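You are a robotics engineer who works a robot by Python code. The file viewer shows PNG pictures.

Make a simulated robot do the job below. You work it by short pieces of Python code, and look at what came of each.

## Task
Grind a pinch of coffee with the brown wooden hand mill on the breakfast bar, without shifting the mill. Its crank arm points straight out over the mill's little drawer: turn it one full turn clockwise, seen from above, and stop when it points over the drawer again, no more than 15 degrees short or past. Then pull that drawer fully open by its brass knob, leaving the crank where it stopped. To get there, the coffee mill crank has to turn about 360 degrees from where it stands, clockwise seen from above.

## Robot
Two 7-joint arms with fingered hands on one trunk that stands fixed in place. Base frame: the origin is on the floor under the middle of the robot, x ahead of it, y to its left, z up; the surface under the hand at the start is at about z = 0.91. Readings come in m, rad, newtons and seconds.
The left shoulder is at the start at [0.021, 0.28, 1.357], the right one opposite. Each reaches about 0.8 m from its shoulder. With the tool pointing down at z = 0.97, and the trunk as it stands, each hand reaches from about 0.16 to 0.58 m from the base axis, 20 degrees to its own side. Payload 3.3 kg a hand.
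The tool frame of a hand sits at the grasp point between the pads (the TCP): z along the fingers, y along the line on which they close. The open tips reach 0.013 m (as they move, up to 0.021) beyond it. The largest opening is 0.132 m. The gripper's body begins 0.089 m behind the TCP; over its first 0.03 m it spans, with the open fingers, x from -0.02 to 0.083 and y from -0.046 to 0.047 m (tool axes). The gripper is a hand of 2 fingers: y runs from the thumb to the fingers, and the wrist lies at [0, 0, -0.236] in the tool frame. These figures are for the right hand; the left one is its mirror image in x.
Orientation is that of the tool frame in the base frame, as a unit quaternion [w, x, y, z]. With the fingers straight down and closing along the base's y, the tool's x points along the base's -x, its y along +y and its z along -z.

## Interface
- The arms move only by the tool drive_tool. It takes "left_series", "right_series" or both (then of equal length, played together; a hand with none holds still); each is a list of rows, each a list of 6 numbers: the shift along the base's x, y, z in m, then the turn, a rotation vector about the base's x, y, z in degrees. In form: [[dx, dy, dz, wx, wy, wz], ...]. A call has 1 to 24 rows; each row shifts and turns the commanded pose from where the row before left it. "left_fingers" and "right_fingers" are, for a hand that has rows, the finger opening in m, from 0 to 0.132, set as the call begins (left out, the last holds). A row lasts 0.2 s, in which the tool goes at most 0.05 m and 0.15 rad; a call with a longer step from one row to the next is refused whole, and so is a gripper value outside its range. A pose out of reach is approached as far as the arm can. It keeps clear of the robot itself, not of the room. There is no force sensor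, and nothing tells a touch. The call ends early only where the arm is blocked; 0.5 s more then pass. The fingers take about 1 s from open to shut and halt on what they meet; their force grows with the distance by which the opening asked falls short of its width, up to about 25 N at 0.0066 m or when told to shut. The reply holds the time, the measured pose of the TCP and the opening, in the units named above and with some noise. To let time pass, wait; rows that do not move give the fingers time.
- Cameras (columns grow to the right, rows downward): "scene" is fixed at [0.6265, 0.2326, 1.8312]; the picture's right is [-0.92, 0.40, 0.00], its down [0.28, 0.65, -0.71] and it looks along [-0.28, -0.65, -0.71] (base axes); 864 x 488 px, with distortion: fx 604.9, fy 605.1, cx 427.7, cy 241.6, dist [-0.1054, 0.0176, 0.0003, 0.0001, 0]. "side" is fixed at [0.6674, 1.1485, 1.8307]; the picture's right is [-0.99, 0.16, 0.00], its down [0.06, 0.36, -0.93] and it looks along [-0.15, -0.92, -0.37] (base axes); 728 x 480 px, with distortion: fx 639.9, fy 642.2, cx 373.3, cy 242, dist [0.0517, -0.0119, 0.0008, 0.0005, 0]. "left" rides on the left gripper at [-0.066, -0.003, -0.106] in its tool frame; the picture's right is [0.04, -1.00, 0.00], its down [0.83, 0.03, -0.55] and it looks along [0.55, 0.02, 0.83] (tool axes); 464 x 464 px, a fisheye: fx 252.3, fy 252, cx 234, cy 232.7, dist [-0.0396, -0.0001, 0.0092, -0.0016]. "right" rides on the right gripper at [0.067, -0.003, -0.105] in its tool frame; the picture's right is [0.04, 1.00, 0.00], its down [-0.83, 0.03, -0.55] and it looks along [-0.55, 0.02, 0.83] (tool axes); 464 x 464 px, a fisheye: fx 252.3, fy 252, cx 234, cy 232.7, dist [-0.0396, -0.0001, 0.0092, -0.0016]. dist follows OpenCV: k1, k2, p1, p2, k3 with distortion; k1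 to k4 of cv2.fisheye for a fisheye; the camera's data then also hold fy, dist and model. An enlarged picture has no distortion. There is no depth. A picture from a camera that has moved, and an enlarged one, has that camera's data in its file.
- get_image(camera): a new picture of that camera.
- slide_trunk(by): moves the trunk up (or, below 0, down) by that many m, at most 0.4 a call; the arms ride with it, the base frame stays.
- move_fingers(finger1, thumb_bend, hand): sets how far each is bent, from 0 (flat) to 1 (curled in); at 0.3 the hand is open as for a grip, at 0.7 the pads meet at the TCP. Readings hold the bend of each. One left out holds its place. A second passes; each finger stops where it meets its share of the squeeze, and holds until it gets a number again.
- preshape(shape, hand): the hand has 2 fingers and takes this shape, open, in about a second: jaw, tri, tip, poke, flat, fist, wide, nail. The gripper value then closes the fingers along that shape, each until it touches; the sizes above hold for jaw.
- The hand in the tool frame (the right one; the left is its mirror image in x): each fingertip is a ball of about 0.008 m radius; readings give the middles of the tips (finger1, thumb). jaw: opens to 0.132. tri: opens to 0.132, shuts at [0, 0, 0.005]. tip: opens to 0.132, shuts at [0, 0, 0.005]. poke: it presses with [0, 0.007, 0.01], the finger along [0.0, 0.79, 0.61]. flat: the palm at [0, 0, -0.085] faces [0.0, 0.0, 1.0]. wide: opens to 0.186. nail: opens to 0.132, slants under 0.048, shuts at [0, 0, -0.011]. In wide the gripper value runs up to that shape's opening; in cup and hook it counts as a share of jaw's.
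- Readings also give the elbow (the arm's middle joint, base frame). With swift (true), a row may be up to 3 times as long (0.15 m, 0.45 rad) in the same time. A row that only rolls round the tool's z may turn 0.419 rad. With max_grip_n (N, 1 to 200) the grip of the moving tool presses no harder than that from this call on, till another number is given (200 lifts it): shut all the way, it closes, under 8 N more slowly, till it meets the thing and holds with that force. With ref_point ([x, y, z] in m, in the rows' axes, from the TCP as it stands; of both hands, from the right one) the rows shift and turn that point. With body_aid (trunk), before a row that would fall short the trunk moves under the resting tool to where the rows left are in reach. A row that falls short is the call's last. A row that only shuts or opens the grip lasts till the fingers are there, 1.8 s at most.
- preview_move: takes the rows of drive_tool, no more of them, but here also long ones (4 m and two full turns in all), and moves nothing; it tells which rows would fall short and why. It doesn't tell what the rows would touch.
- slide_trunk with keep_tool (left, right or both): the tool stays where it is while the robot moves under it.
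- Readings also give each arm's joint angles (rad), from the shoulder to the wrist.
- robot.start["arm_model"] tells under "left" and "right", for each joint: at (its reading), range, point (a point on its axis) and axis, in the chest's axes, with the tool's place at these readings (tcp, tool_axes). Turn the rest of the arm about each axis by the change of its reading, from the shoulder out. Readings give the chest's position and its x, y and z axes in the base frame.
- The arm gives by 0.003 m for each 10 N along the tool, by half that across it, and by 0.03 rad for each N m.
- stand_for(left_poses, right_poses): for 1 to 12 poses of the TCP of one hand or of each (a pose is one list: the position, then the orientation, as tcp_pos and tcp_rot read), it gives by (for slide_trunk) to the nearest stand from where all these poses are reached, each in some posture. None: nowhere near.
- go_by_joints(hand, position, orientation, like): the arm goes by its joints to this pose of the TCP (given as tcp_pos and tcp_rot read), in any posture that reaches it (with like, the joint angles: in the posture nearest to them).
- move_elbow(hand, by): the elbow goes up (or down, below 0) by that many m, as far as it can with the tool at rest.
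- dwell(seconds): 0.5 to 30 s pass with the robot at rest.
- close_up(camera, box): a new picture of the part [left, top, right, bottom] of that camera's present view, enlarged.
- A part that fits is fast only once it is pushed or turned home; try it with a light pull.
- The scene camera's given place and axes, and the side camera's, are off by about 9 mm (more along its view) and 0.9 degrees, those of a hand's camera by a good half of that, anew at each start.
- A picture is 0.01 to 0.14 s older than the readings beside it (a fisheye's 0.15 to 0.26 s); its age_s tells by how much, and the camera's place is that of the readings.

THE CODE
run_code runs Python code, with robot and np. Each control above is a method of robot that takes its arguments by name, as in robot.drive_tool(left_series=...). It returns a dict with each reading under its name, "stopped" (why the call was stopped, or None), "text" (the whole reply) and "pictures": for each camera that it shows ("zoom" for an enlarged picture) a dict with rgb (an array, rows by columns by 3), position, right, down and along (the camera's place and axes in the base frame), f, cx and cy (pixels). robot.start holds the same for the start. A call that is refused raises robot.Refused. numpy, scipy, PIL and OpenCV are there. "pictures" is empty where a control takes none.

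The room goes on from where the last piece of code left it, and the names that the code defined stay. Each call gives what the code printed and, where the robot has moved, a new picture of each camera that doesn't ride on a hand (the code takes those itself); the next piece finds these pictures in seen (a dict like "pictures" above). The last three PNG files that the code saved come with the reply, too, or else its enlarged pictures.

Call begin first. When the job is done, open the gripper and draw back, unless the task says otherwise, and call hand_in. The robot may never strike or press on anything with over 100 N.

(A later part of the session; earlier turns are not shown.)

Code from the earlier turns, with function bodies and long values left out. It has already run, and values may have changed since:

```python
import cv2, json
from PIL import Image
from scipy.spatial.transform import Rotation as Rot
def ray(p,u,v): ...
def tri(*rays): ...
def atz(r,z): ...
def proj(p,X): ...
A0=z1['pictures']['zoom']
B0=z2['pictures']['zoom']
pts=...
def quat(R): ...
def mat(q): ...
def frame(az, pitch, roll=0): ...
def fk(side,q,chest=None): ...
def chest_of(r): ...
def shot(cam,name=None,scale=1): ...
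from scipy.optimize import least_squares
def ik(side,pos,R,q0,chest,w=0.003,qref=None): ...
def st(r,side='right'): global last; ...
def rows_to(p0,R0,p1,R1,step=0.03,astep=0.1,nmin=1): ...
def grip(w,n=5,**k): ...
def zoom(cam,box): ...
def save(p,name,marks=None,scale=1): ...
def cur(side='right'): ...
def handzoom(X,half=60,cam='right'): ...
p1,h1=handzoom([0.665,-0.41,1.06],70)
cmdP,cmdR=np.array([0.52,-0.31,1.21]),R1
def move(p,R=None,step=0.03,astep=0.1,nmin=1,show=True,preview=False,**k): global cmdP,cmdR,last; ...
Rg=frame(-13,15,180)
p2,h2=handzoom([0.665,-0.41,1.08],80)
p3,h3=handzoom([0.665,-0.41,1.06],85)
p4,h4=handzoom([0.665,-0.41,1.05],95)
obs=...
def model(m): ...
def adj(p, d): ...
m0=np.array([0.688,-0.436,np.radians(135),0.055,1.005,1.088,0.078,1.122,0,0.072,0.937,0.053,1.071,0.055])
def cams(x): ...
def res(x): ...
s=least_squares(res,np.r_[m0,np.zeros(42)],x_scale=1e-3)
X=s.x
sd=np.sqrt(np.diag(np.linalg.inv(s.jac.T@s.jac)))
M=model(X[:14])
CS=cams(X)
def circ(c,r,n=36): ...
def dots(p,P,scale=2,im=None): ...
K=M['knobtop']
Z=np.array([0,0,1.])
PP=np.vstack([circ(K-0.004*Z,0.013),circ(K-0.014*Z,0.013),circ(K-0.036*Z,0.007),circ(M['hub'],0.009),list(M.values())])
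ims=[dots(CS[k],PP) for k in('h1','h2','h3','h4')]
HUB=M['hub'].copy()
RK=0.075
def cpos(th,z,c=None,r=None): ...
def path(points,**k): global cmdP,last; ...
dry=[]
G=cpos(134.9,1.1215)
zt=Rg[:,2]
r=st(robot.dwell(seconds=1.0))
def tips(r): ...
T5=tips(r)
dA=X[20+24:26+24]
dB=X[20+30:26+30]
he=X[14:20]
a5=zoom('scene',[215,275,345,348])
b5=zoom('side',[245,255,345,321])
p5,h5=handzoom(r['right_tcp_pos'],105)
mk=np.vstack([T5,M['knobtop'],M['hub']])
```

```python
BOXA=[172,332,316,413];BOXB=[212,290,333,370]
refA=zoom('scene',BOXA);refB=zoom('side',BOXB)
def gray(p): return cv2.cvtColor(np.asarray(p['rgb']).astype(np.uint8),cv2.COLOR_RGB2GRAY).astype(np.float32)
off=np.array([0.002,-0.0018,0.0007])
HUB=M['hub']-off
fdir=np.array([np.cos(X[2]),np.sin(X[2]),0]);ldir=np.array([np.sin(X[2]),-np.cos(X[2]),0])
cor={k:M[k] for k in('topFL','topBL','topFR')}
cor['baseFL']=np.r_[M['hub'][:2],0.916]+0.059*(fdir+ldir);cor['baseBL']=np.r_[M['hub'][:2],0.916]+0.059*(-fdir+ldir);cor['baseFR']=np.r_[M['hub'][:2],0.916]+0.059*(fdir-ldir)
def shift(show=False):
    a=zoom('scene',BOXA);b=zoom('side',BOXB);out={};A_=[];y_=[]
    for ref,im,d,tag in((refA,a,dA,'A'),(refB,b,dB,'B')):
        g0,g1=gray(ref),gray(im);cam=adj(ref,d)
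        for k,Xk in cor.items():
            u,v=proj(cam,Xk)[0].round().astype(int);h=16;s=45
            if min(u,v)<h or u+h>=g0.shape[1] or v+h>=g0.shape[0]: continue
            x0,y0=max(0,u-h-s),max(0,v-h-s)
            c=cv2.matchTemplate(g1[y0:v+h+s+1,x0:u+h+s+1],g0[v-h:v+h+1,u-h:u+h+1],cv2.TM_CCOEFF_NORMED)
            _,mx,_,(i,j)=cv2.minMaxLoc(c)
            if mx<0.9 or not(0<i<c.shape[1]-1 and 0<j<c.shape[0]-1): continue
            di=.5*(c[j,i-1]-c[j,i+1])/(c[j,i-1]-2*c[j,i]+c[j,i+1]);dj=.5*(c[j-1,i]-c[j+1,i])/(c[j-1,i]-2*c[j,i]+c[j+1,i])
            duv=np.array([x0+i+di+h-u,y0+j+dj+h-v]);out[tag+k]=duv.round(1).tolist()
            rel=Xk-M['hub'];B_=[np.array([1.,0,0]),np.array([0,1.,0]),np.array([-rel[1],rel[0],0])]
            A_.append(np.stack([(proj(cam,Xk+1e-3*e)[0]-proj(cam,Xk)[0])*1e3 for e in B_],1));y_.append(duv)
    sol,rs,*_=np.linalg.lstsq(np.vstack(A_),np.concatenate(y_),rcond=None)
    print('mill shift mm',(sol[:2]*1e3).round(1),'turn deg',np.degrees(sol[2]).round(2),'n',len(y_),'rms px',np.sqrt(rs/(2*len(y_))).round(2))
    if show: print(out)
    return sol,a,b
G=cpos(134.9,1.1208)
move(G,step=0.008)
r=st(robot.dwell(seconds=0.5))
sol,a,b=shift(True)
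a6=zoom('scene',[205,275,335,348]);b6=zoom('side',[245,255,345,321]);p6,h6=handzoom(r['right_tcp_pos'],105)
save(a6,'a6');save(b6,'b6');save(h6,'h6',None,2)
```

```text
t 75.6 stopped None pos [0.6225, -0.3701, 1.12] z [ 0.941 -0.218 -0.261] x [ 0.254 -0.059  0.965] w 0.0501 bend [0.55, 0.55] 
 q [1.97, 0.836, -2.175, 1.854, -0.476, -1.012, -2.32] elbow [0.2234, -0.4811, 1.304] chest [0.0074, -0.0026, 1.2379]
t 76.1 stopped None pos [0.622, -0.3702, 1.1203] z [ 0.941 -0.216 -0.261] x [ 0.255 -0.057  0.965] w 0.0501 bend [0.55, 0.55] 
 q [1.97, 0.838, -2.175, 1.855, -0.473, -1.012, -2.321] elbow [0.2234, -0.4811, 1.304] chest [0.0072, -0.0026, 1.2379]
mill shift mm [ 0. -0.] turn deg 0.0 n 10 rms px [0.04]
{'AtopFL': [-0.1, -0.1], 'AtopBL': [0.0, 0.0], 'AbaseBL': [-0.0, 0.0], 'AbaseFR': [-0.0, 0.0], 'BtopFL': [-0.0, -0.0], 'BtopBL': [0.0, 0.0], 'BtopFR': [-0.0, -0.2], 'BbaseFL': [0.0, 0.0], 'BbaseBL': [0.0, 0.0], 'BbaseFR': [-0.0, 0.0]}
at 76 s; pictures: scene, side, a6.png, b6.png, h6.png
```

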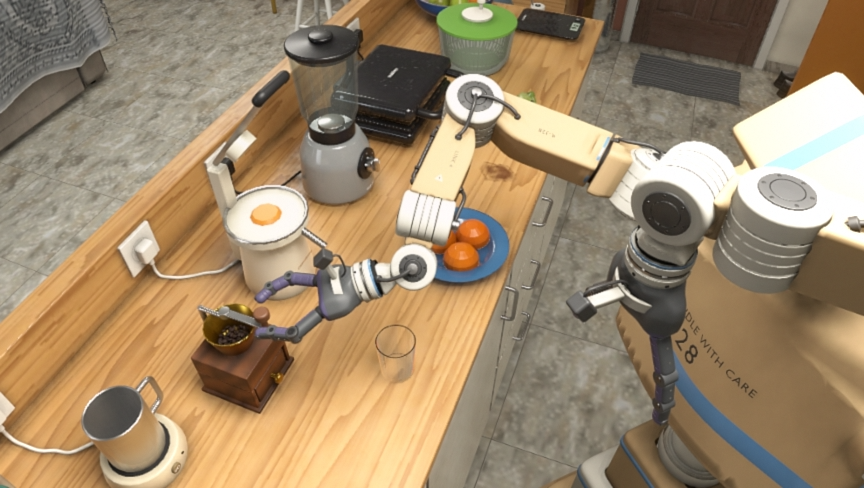

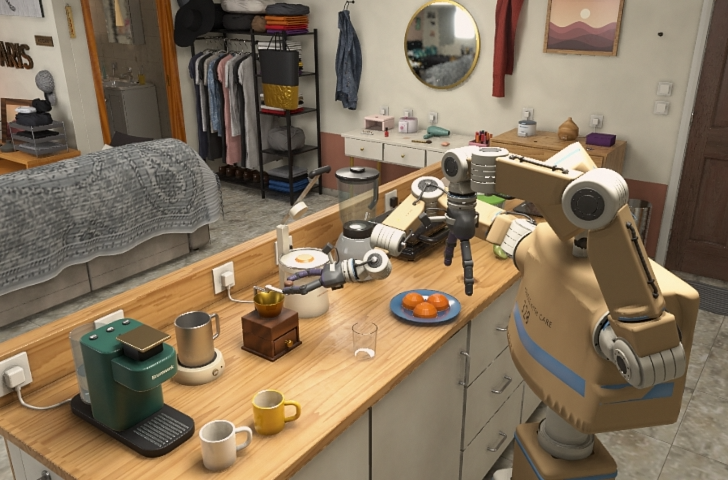

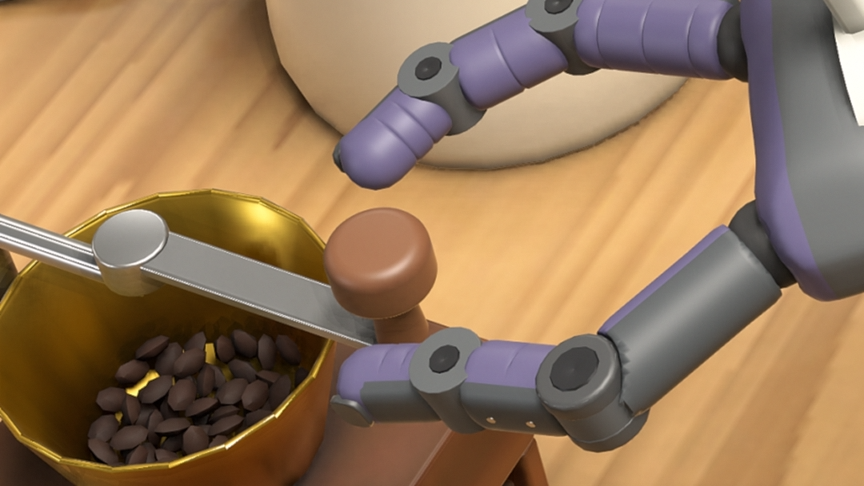

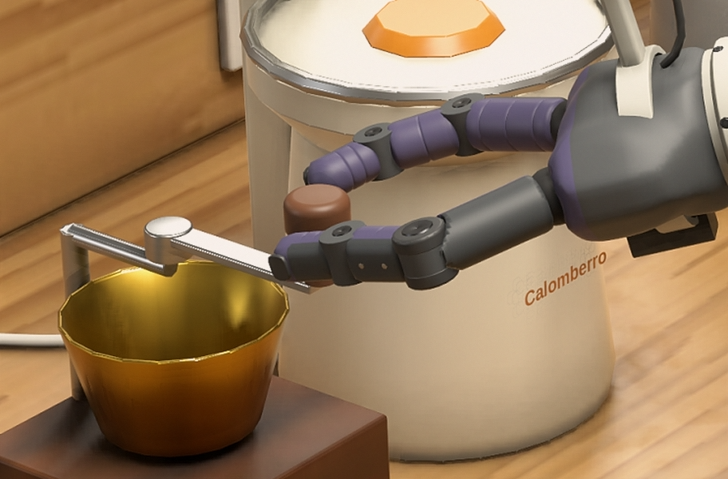

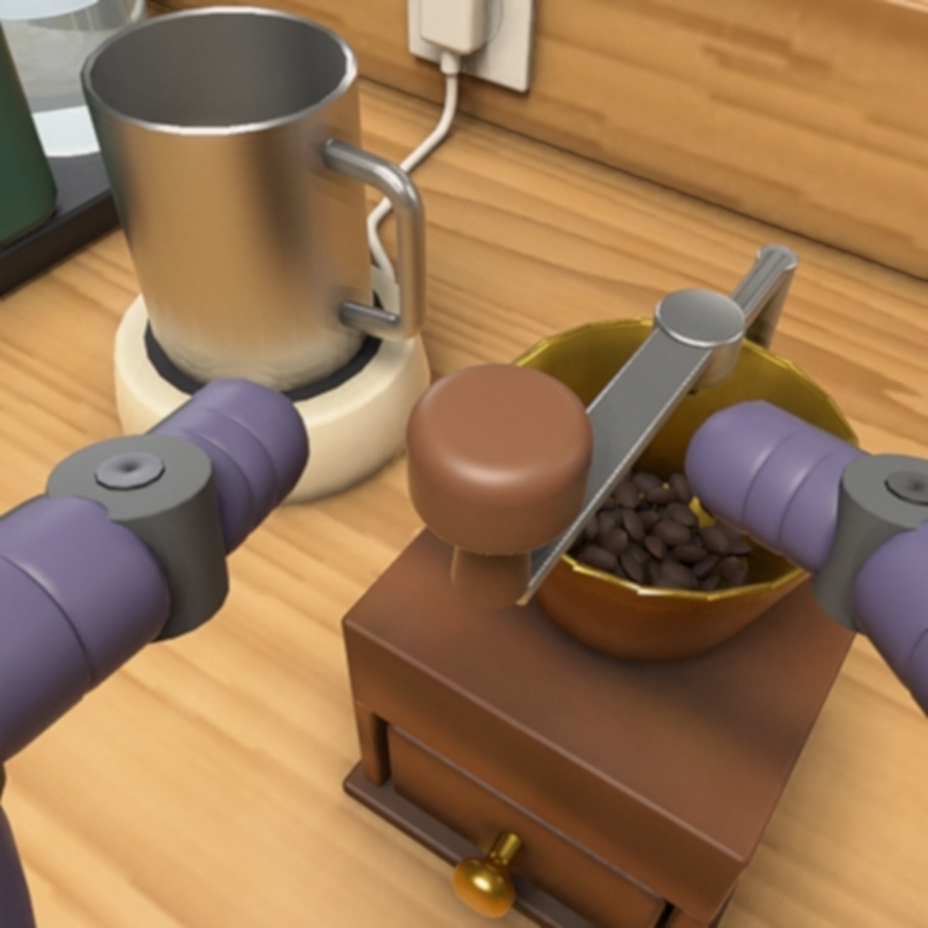

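```python
r=grip(0.03,n=3,max_grip_n=5)
r=st(grip(0.0,n=1,max_grip_n=5));print(r['right_fingertips'])
r=st(robot.dwell(seconds=1.0));print(r['right_fingertips'])
HB=[140,110,350,320]
def look(tag=''):
    sol,a,b=shift()
    a6=zoom('scene',[170,270,330,360]);b6=zoom('side',[230,255,350,334]);h=zoom('right',HB)
    i1=save(a6,None);i2=save(b6,None);i3=save(h,None,None,2)
    W=864;i2=cv2.resize(i2,(int(i2.shape[1]*442/i2.shape[0]),442));i2=np.pad(i2,((0,0),(0,W-i2.shape[1]),(0,0)))
    L=np.vstack([i1,i2]);L=cv2.resize(L,(W,i3.shape[0]))
    Image.fromarray(np.hstack([L,i3])).save('look.png');return a6,b6,h
L0=look()
```

```text
t 78.7 stopped None pos [0.6221, -0.3702, 1.1203] z [ 0.941 -0.216 -0.261] x [ 0.255 -0.057  0.965] w 0.0199 bend [0.64, 0.64] 
 q [1.972, 0.838, -2.176, 1.855, -0.473, -1.012, -2.321] elbow [0.2234, -0.4811, 1.304] chest [0.0073, -0.0026, 1.2379]
[[0.0001, 0.0181, 0.0054], [-0.0003, -0.0176, 0.0051]]
t 79.7 stopped None pos [0.6221, -0.3701, 1.1203] z [ 0.941 -0.216 -0.261] x [ 0.255 -0.057  0.965] w 0.0199 bend [0.64, 0.64] 
 q [1.972, 0.838, -2.176, 1.855, -0.473, -1.012, -2.321] elbow [0.2234, -0.4811, 1.304] chest [0.0073, -0.0026, 1.2379]
[[0.0001, 0.0181, 0.0054], [-0.0003, -0.0176, 0.0051]]
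mill shift mm [ 0. -0.] turn deg 0.0 n 10 rms px [0.05]
at 80 s; pictures: scene, side, look.png
```

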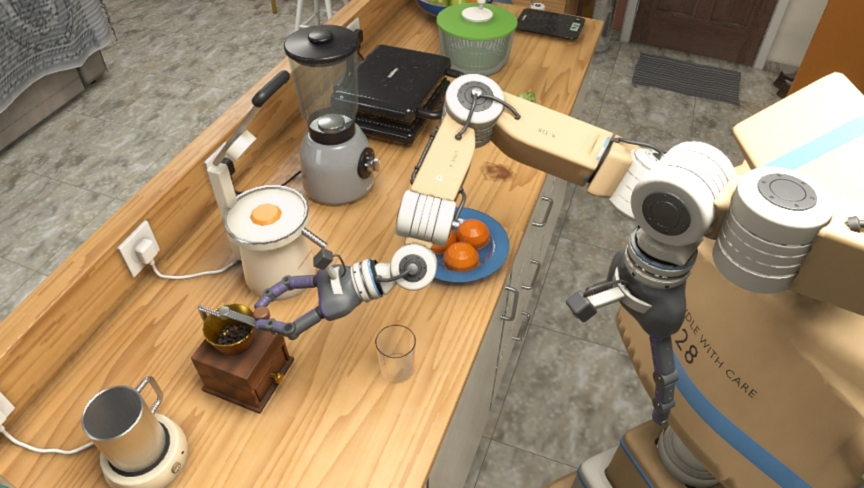

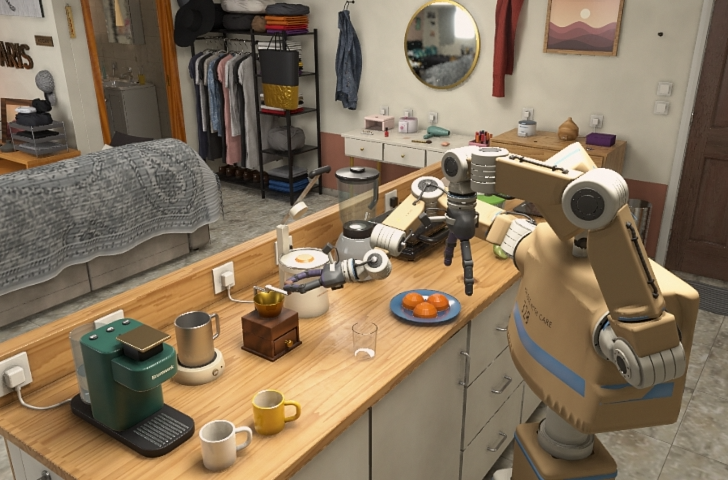

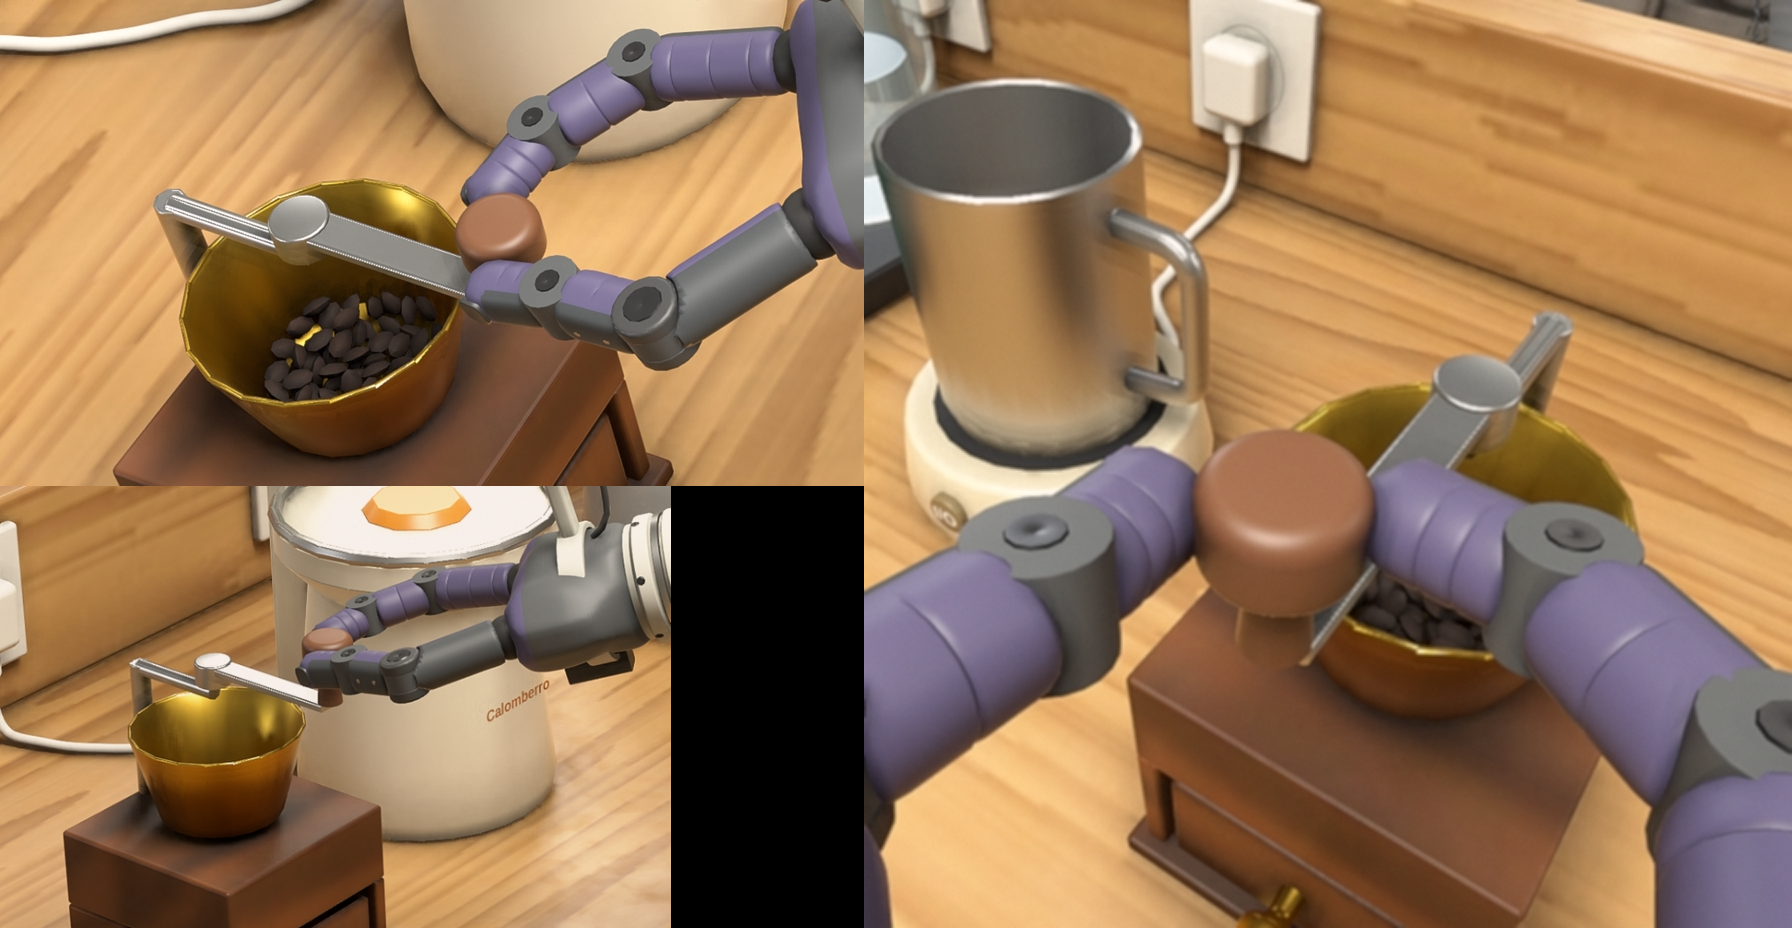

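```python
TH=134.9;ZG=1.1208
def turn(d,per=2.5):
    global TH
    n=int(np.ceil(abs(d)/per))
    r=path([cpos(t,ZG) for t in np.linspace(TH,TH-d,n+1)[1:]]);TH-=d
    e=np.array(r['right_tcp_pos'])-cmdP;t=np.radians(TH);u=np.array([np.cos(t),np.sin(t),0]);v=np.array([np.sin(t),-np.cos(t),0])
    print('TH',round(TH,1),'turned',round(134.9-TH,1),'rad/tan/z mm',(1e3*np.array([e@u,e@v,e[2]])).round(1),'w',r['right_gripper_width'],r['right_fingertips'])
    return r
r=turn(10,2)
L1=look()
```

```text
TH 124.9 turned 10.0 rad/tan/z mm [ 0.4 -0.3  1.3] w 0.0202 [[0.0001, 0.0181, 0.0054], [0.0002, -0.0169, 0.0056]]
mill shift mm [ 0. -0.] turn deg 0.01 n 10 rms px [0.05]
at 81 s; pictures: scene, side, look.png
```

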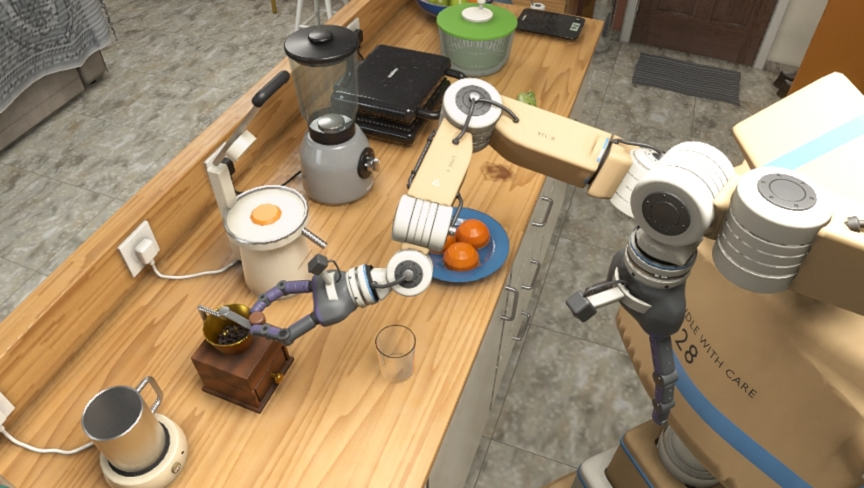

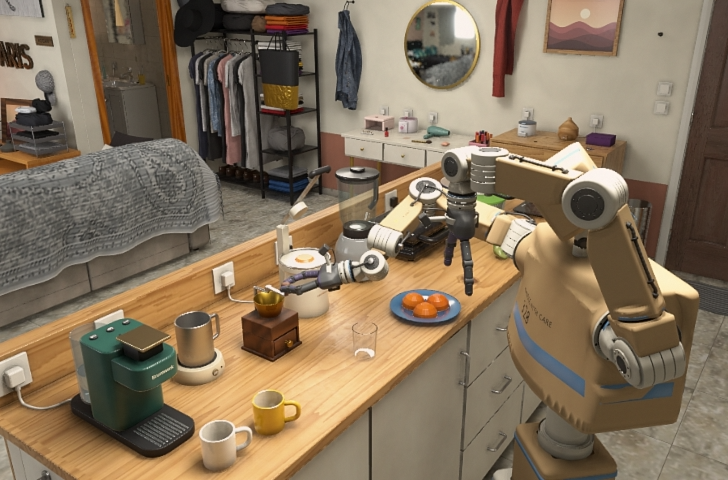

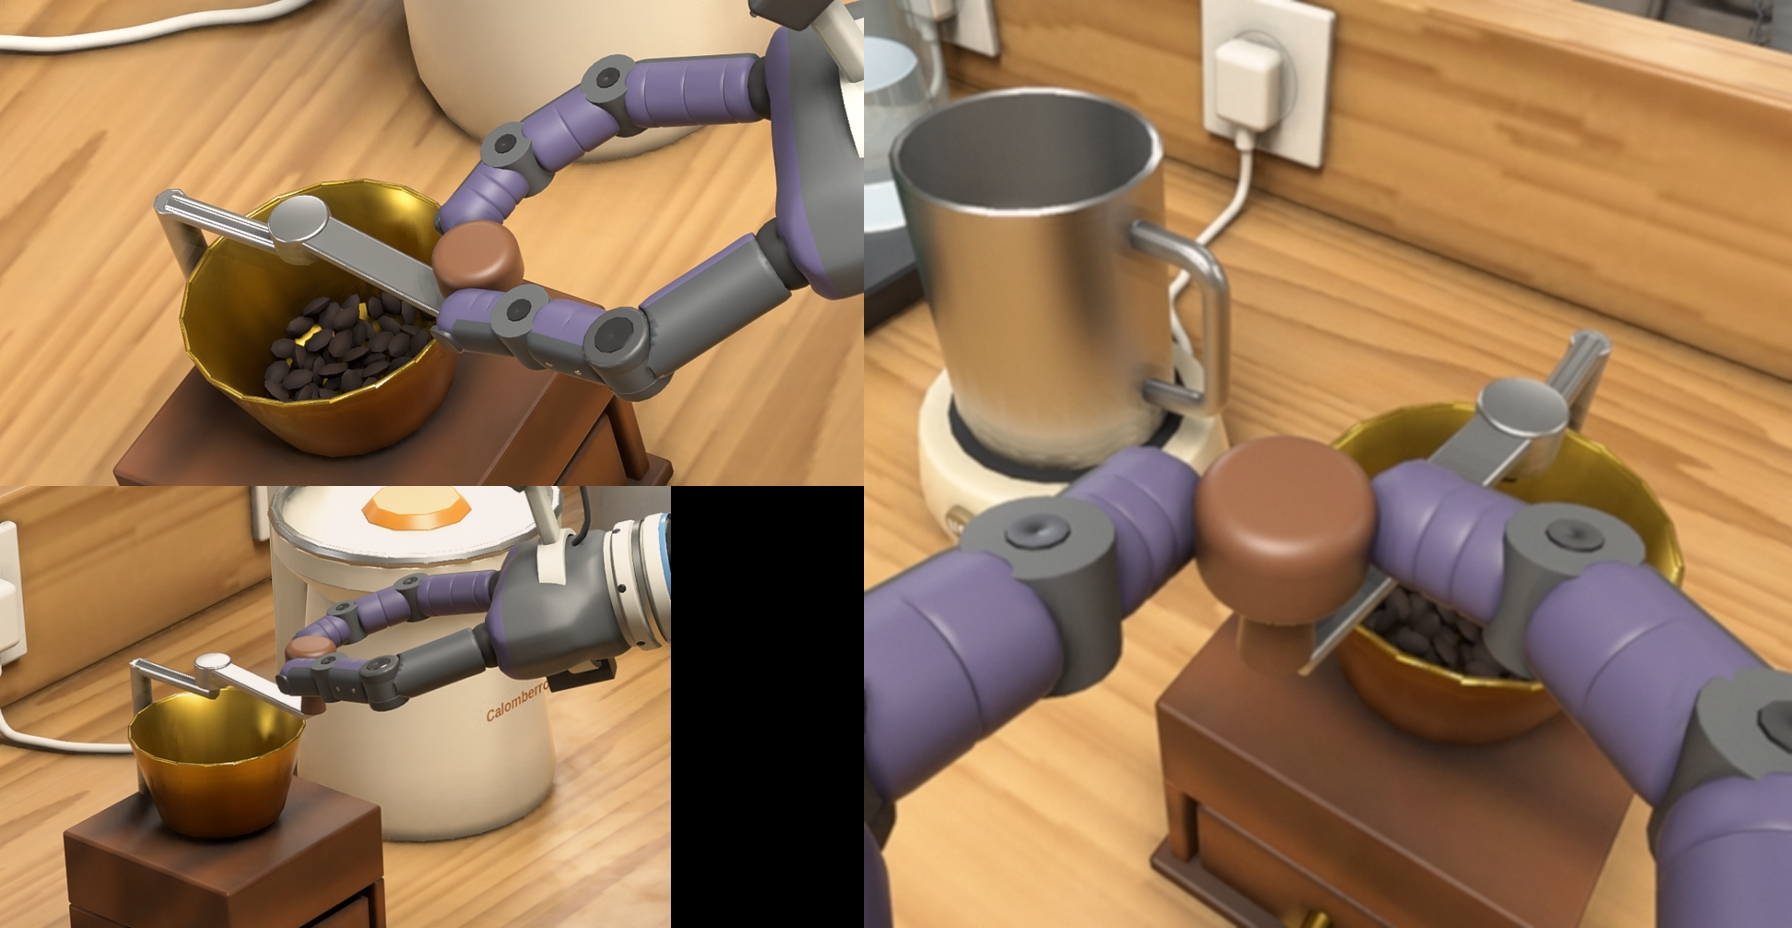

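```python
r=turn(20)
L2=look()
```

```text
TH 104.9 turned 30.0 rad/tan/z mm [-2.  -0.2  0. ] w 0.0201 [[0.0001, 0.0181, 0.0054], [0.0, -0.0159, 0.0036]]
mill shift mm [ 0. -0.] turn deg 0.01 n 10 rms px [0.06]
at 83 s; pictures: scene, side, look.png
```

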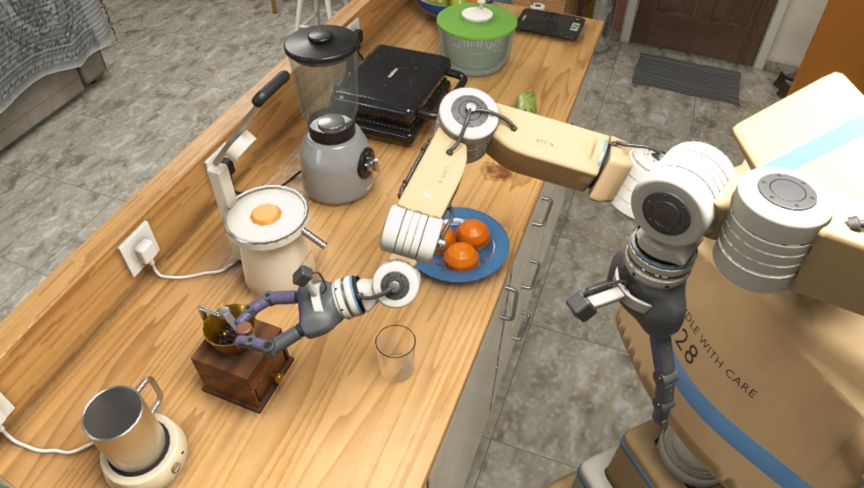

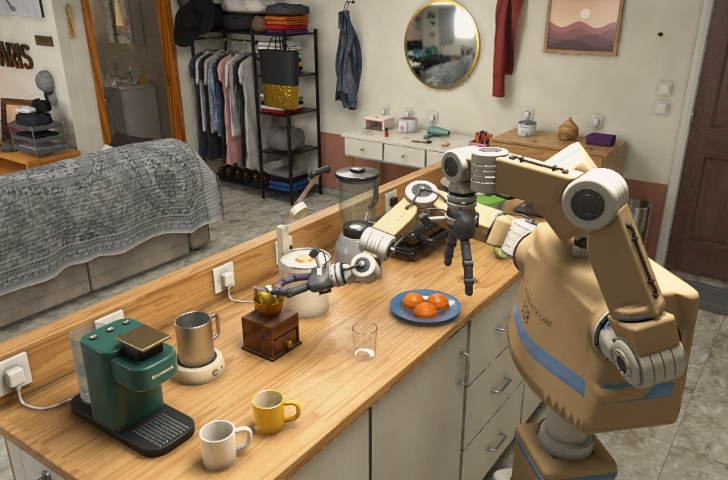

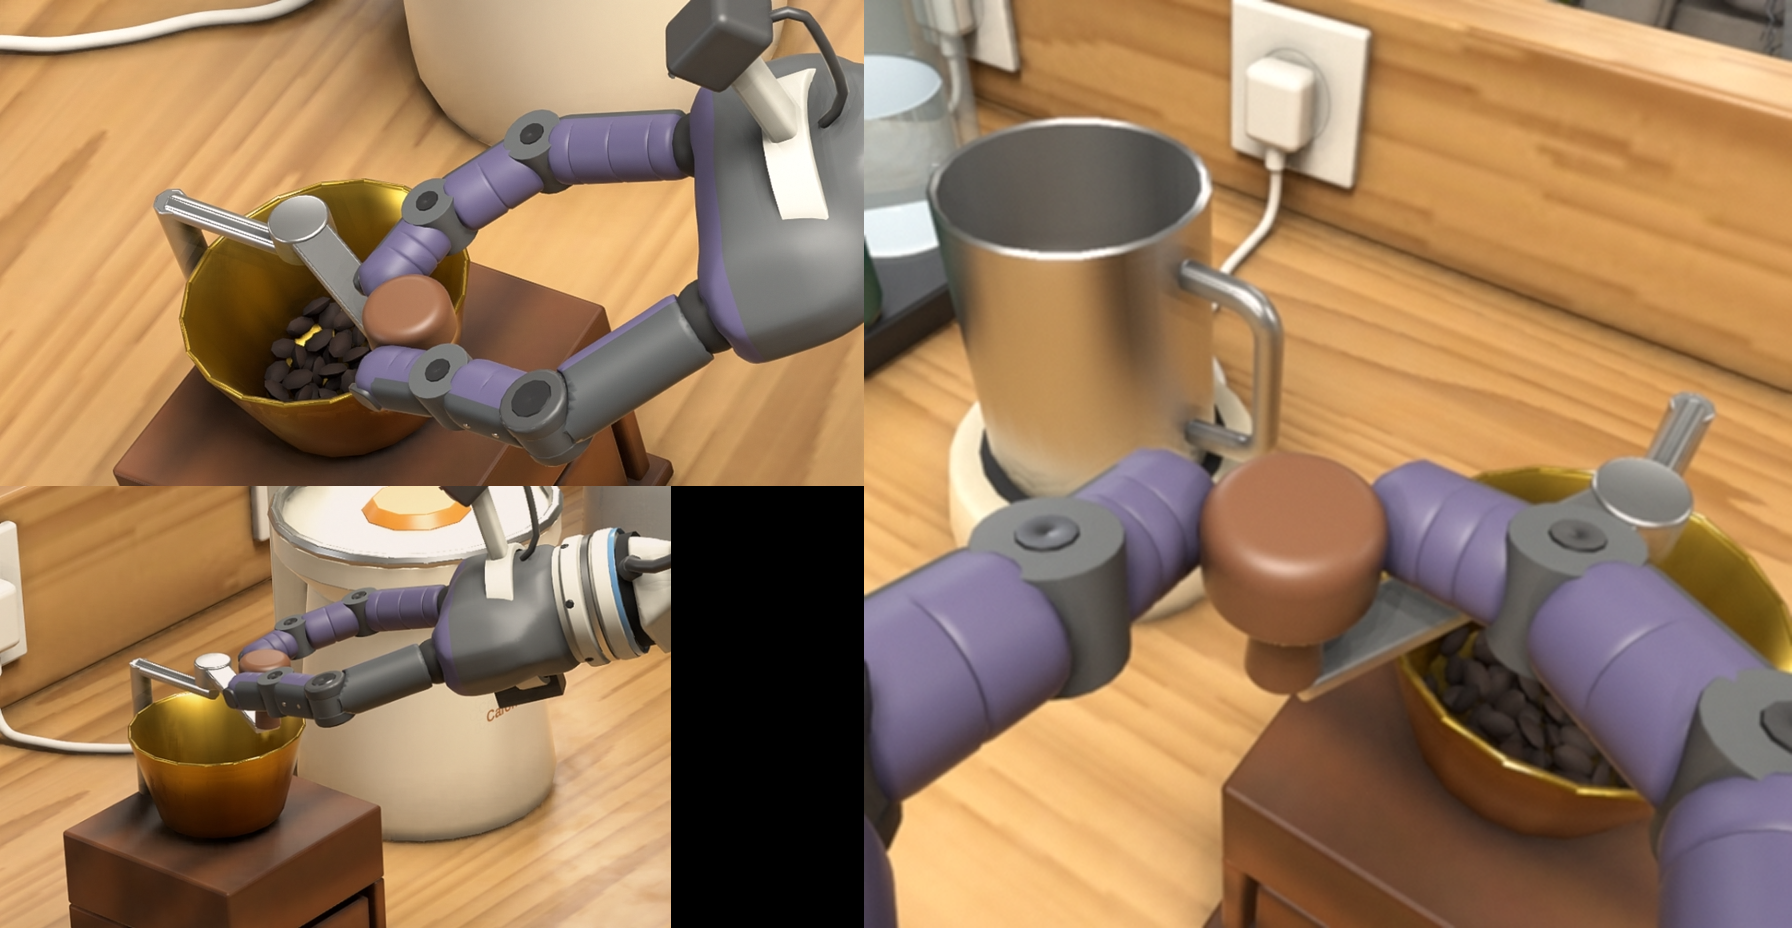

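```python
r=st(grip(0.045,n=4));print(r['right_fingertips'])
move(cmdP-0.034*np.array([np.cos(np.radians(-13)),np.sin(np.radians(-13)),0]),step=0.01)
r=robot.dwell(seconds=0.5);last=r;print(r['right_fingertips'])
def kmarks(th):
    k=cpos(th,M['knobtop'][2]-0.003,c=M['hub']);return circ(k,0.012,20)
def look(th=None):
    sol,a,b=shift()
    a6=zoom('scene',[170,270,330,360]);b6=zoom('side',[225,255,345,334]);h=zoom('right',[115,90,375,350])
    mk=kmarks(TH if th is None else th)
    i1=dots(adj(a6,dA),mk,1);i2=dots(adj(b6,dB),mk,1);i3=dots(adj(h,he),mk,2)
    W=864;i2=cv2.resize(i2,(int(i2.shape[1]*442/i2.shape[0]),442));i2=np.pad(i2,((0,0),(0,W-i2.shape[1]),(0,0)))
    L=np.vstack([i1,i2]);L=cv2.resize(L,(W,i3.shape[0]))
    Image.fromarray(np.hstack([L,i3])).save('look.png');return a6,b6,h
L3=look(108)
```

```text
t 84.7 stopped None pos [0.6573, -0.3506, 1.1192] z [ 0.94  -0.219 -0.261] x [ 0.254 -0.057  0.965] w 0.0455 bend [0.56, 0.56] 
 q [1.916, 0.716, -2.133, 1.688, -0.485, -0.958, -2.302] elbow [0.2528, -0.4523, 1.2991] chest [0.0074, -0.0024, 1.2379]
[[0.0002, 0.0306, 0.0052], [-0.0003, -0.0314, 0.0034]]
t 85.9 stopped None pos [0.6254, -0.3451, 1.1213] z [ 0.941 -0.218 -0.261] x [ 0.254 -0.059  0.965] w 0.0455 bend [0.56, 0.56] 
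 q [1.922, 0.768, -2.079, 1.847, -0.621, -1.058, -2.215] elbow [0.2391, -0.4639, 1.2988] chest [0.0071, -0.0025, 1.2379]
[[0.0002, 0.0306, 0.0052], [-0.0003, -0.0314, 0.0034]]
mill shift mm [ 0. -0.] turn deg 0.01 n 9 rms px [0.03]
at 86 s; pictures: scene, side, look.png
```

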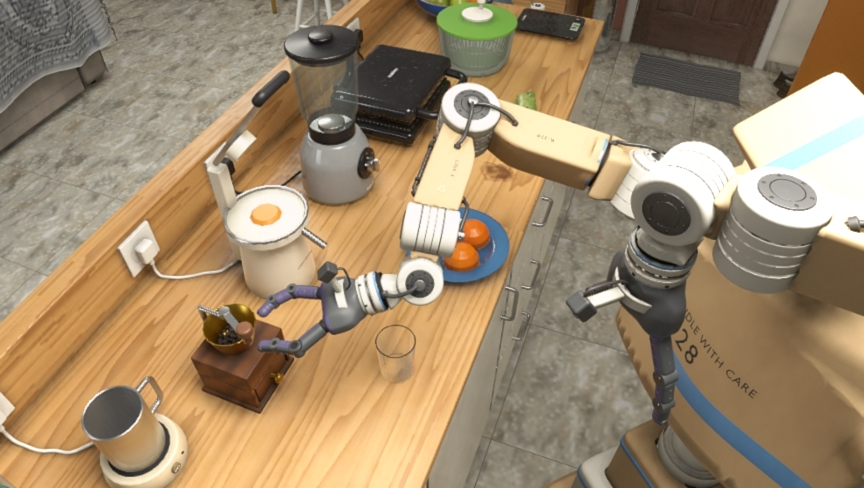

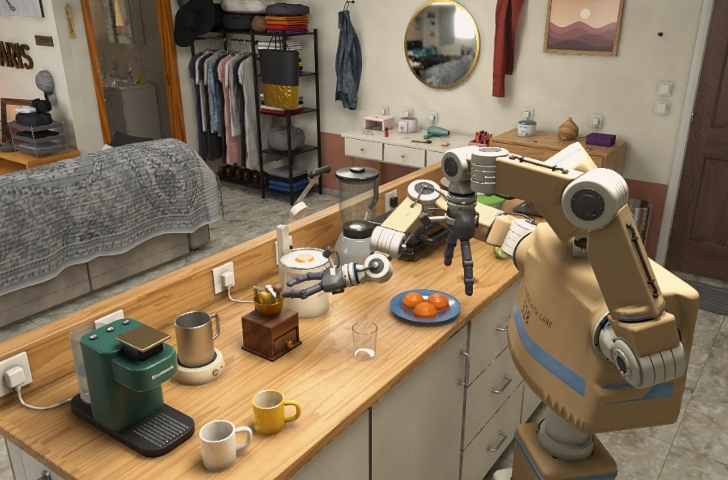

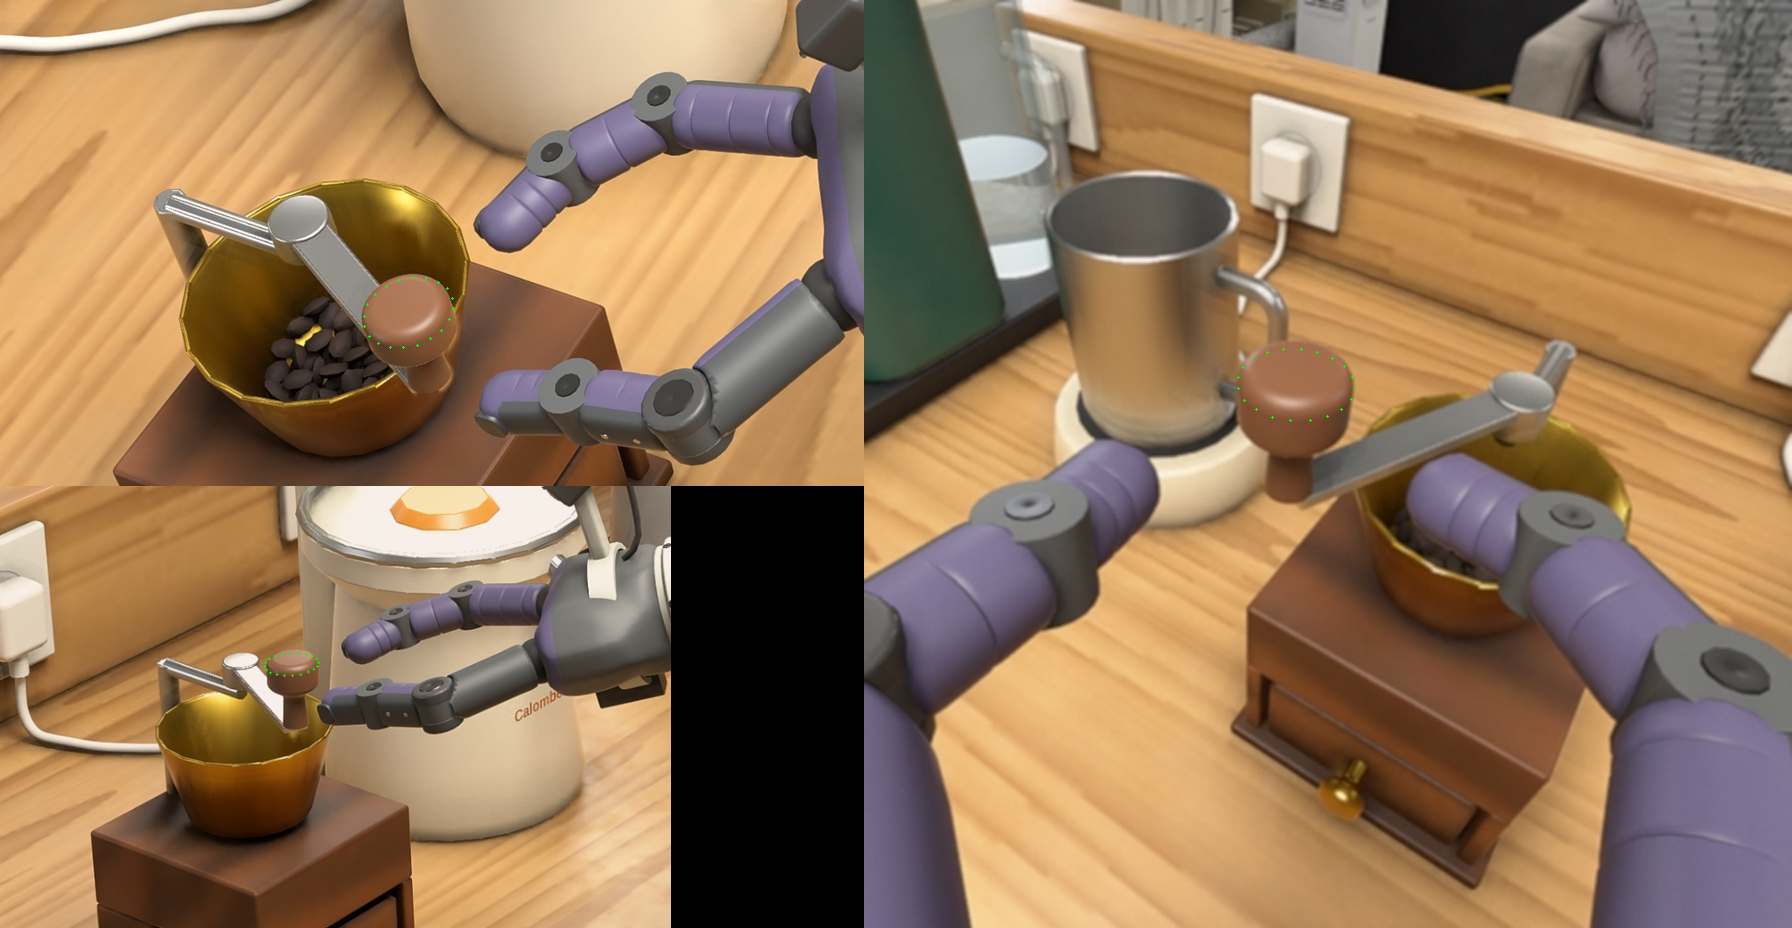

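```python
TH=108.
THUMB=np.array([0,-0.0310,0.0045]);FING=np.array([0,0.0306,0.005])
def uv(th):
    t=np.radians(th);return np.array([np.cos(t),np.sin(t),0]),np.array([np.sin(t),-np.cos(t),0])
ZT=1.1213
def pushpose(th,tip,R,inw=0.003,back=0.0197):
    u,v=uv(th);T=cpos(th,ZT)-inw*u-back*v
    return T-R@tip
def path2(poses,**k):
    global cmdP,cmdR,last
    rows=[];p0,R0=cmdP,cmdR
    for p,R in poses:
        rows.append([float(x) for x in np.r_[p-p0,np.degrees(Rot.from_matrix(R@R0.T).as_rotvec())]]);p0,R0=p,R
    if k.pop('preview',False): print(robot.preview_move(right_series=rows)['text']);return
    r=robot.drive_tool(right_series=rows,**k);last=r;cmdP,cmdR=p0.copy(),R0
    if r['stopped']: st(r);raise RuntimeError('stopped')
    return r
def report(r):
    e=np.array(r['right_tcp_pos'])-cmdP;u,v=uv(TH)
    print('TH',round(TH,1),'turned',round(134.9-TH,1),'rad/tan/z mm',(1e3*np.array([e@u,e@v,e[2]])).round(1),'w',r['right_gripper_width'],r['right_fingertips'],r['right_joint angles'])
def push(d,tip,azf=lambda t:-13,per=2.5,**k):
    global TH
    n=int(np.ceil(d/per));P=[]
    for t in np.linspace(TH,TH-d,n+1)[1:]:
        R=frame(azf(t),15,180);P.append((pushpose(t,tip,R,**k),R))
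    r=path2(P);TH-=d;report(r);return r
pp=pushpose(TH+7,THUMB,Rg);print(cmdP,pp)
back=np.array([np.cos(np.radians(-13)),np.sin(np.radians(-13)),0])
move(pp-0.004*back,step=0.012,show=False)
move(pp,show=False)
TH+=7
r=push(25,THUMB,per=2)
L4=look()
```

```text
[ 0.623  -0.3427  1.1208] [ 0.6159 -0.3952  1.1225]
TH 90.0 turned 44.9 rad/tan/z mm [-0.1 -0.2 -0.3] w 0.0465 [[0.0002, 0.0306, 0.0052], [0.0003, -0.0322, 0.0045]] [1.941, 0.826, -2.157, 1.745, -0.4, -0.937, -2.407]
mill shift mm [ 0. -0.] turn deg 0.01 n 10 rms px [0.07]
at 91 s; pictures: scene, side, look.png
```

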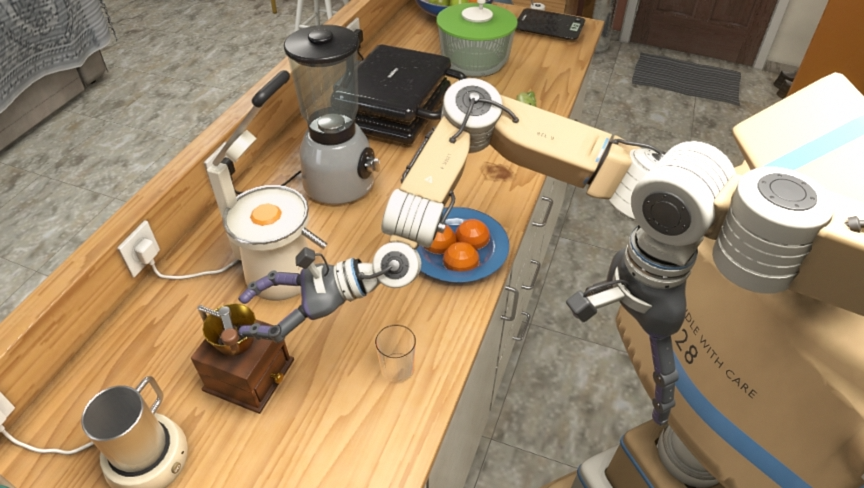

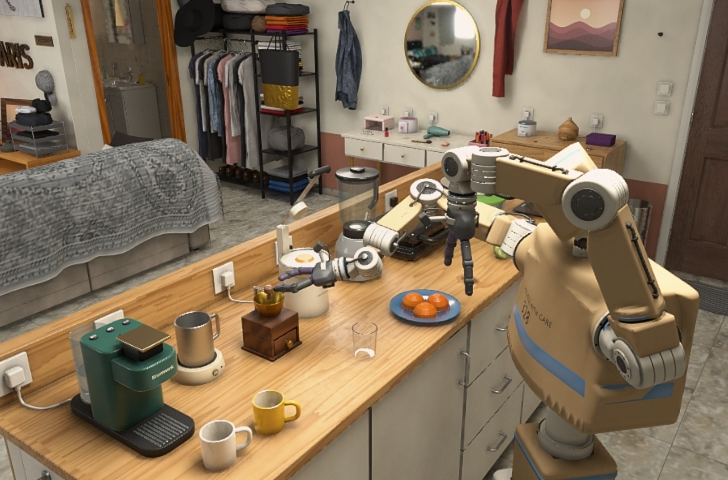

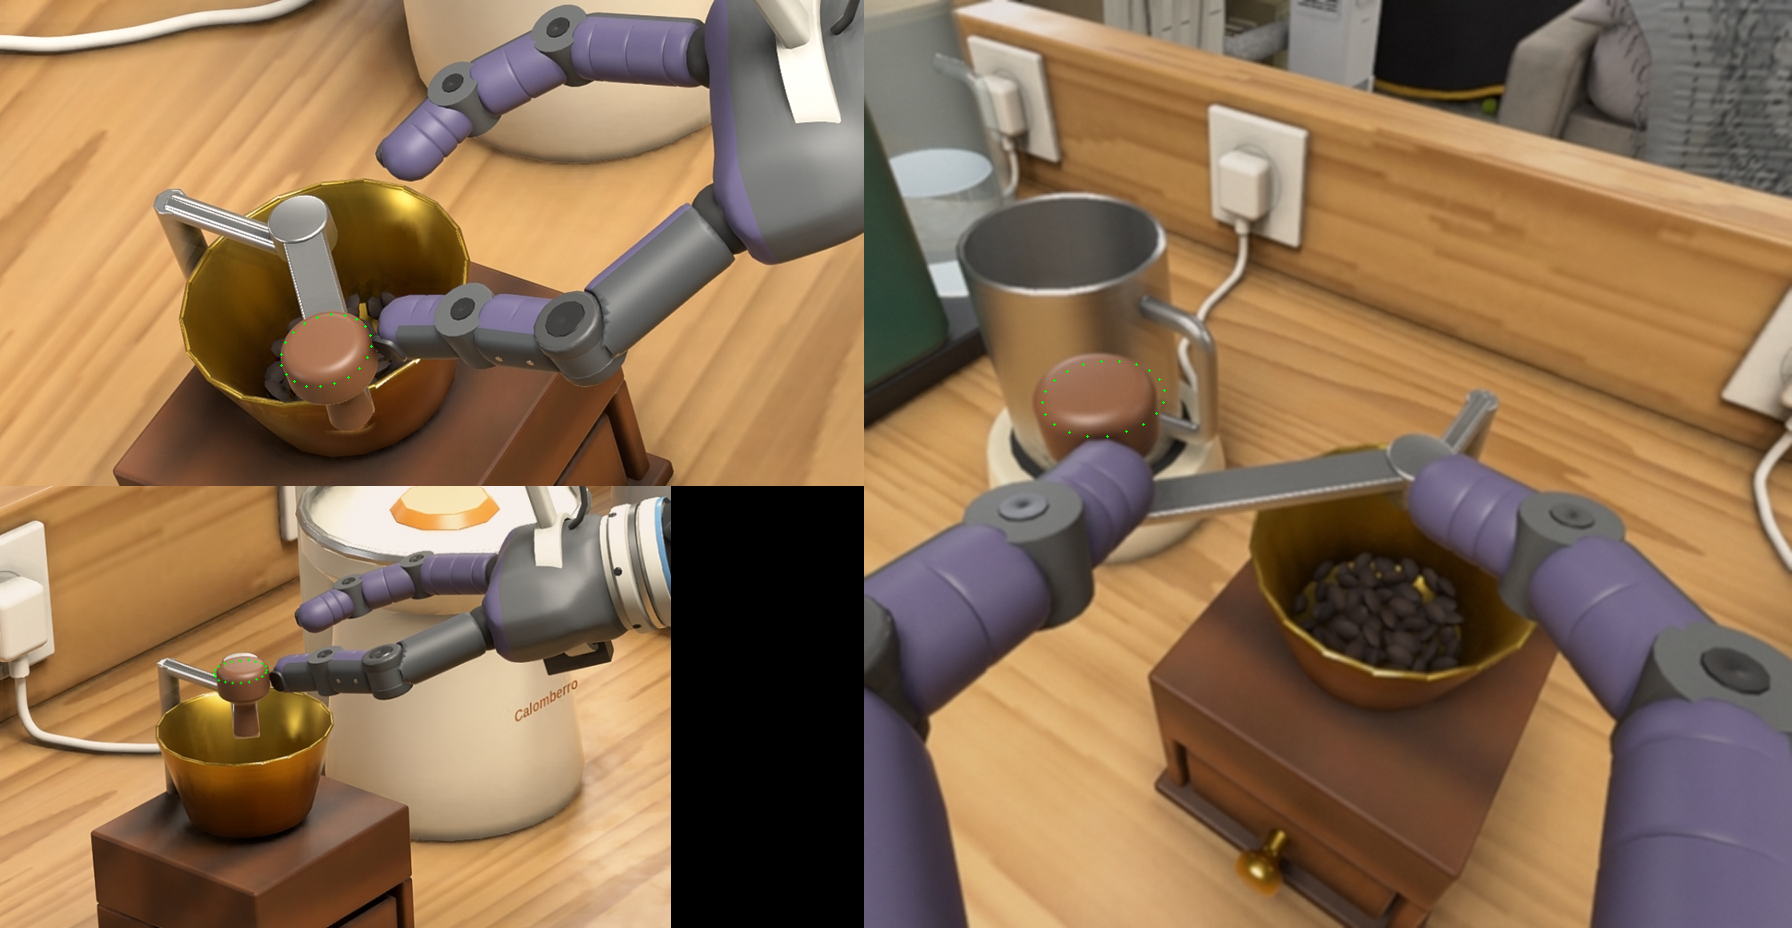

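```python
zb=zoom('side',[270,235,391,315]);save(zb,'under')
r=push(22.5,THUMB);shift()
r=push(22.5,THUMB)
L5=look()
```

```text
TH 67.5 turned 67.4 rad/tan/z mm [-1.2  0.5 -0.3] w 0.0467 [[0.0002, 0.0306, 0.0052], [0.0003, -0.0322, 0.0045]] [1.906, 0.752, -2.149, 1.595, -0.37, -0.859, -2.423]
mill shift mm [ 0. -0.] turn deg 0.01 n 10 rms px [0.09]
TH 45.0 turned 89.9 rad/tan/z mm [-1.1  0.8 -1.1] w 0.0453 [[0.0002, 0.0306, 0.0052], [-0.0003, -0.031, 0.0053]] [1.874, 0.698, -2.157, 1.433, -0.314, -0.757, -2.459]
mill shift mm [ 0. -0.] turn deg 0.01 n 10 rms px [0.12]
at 96 s; pictures: scene, side, under.png, look.png
```

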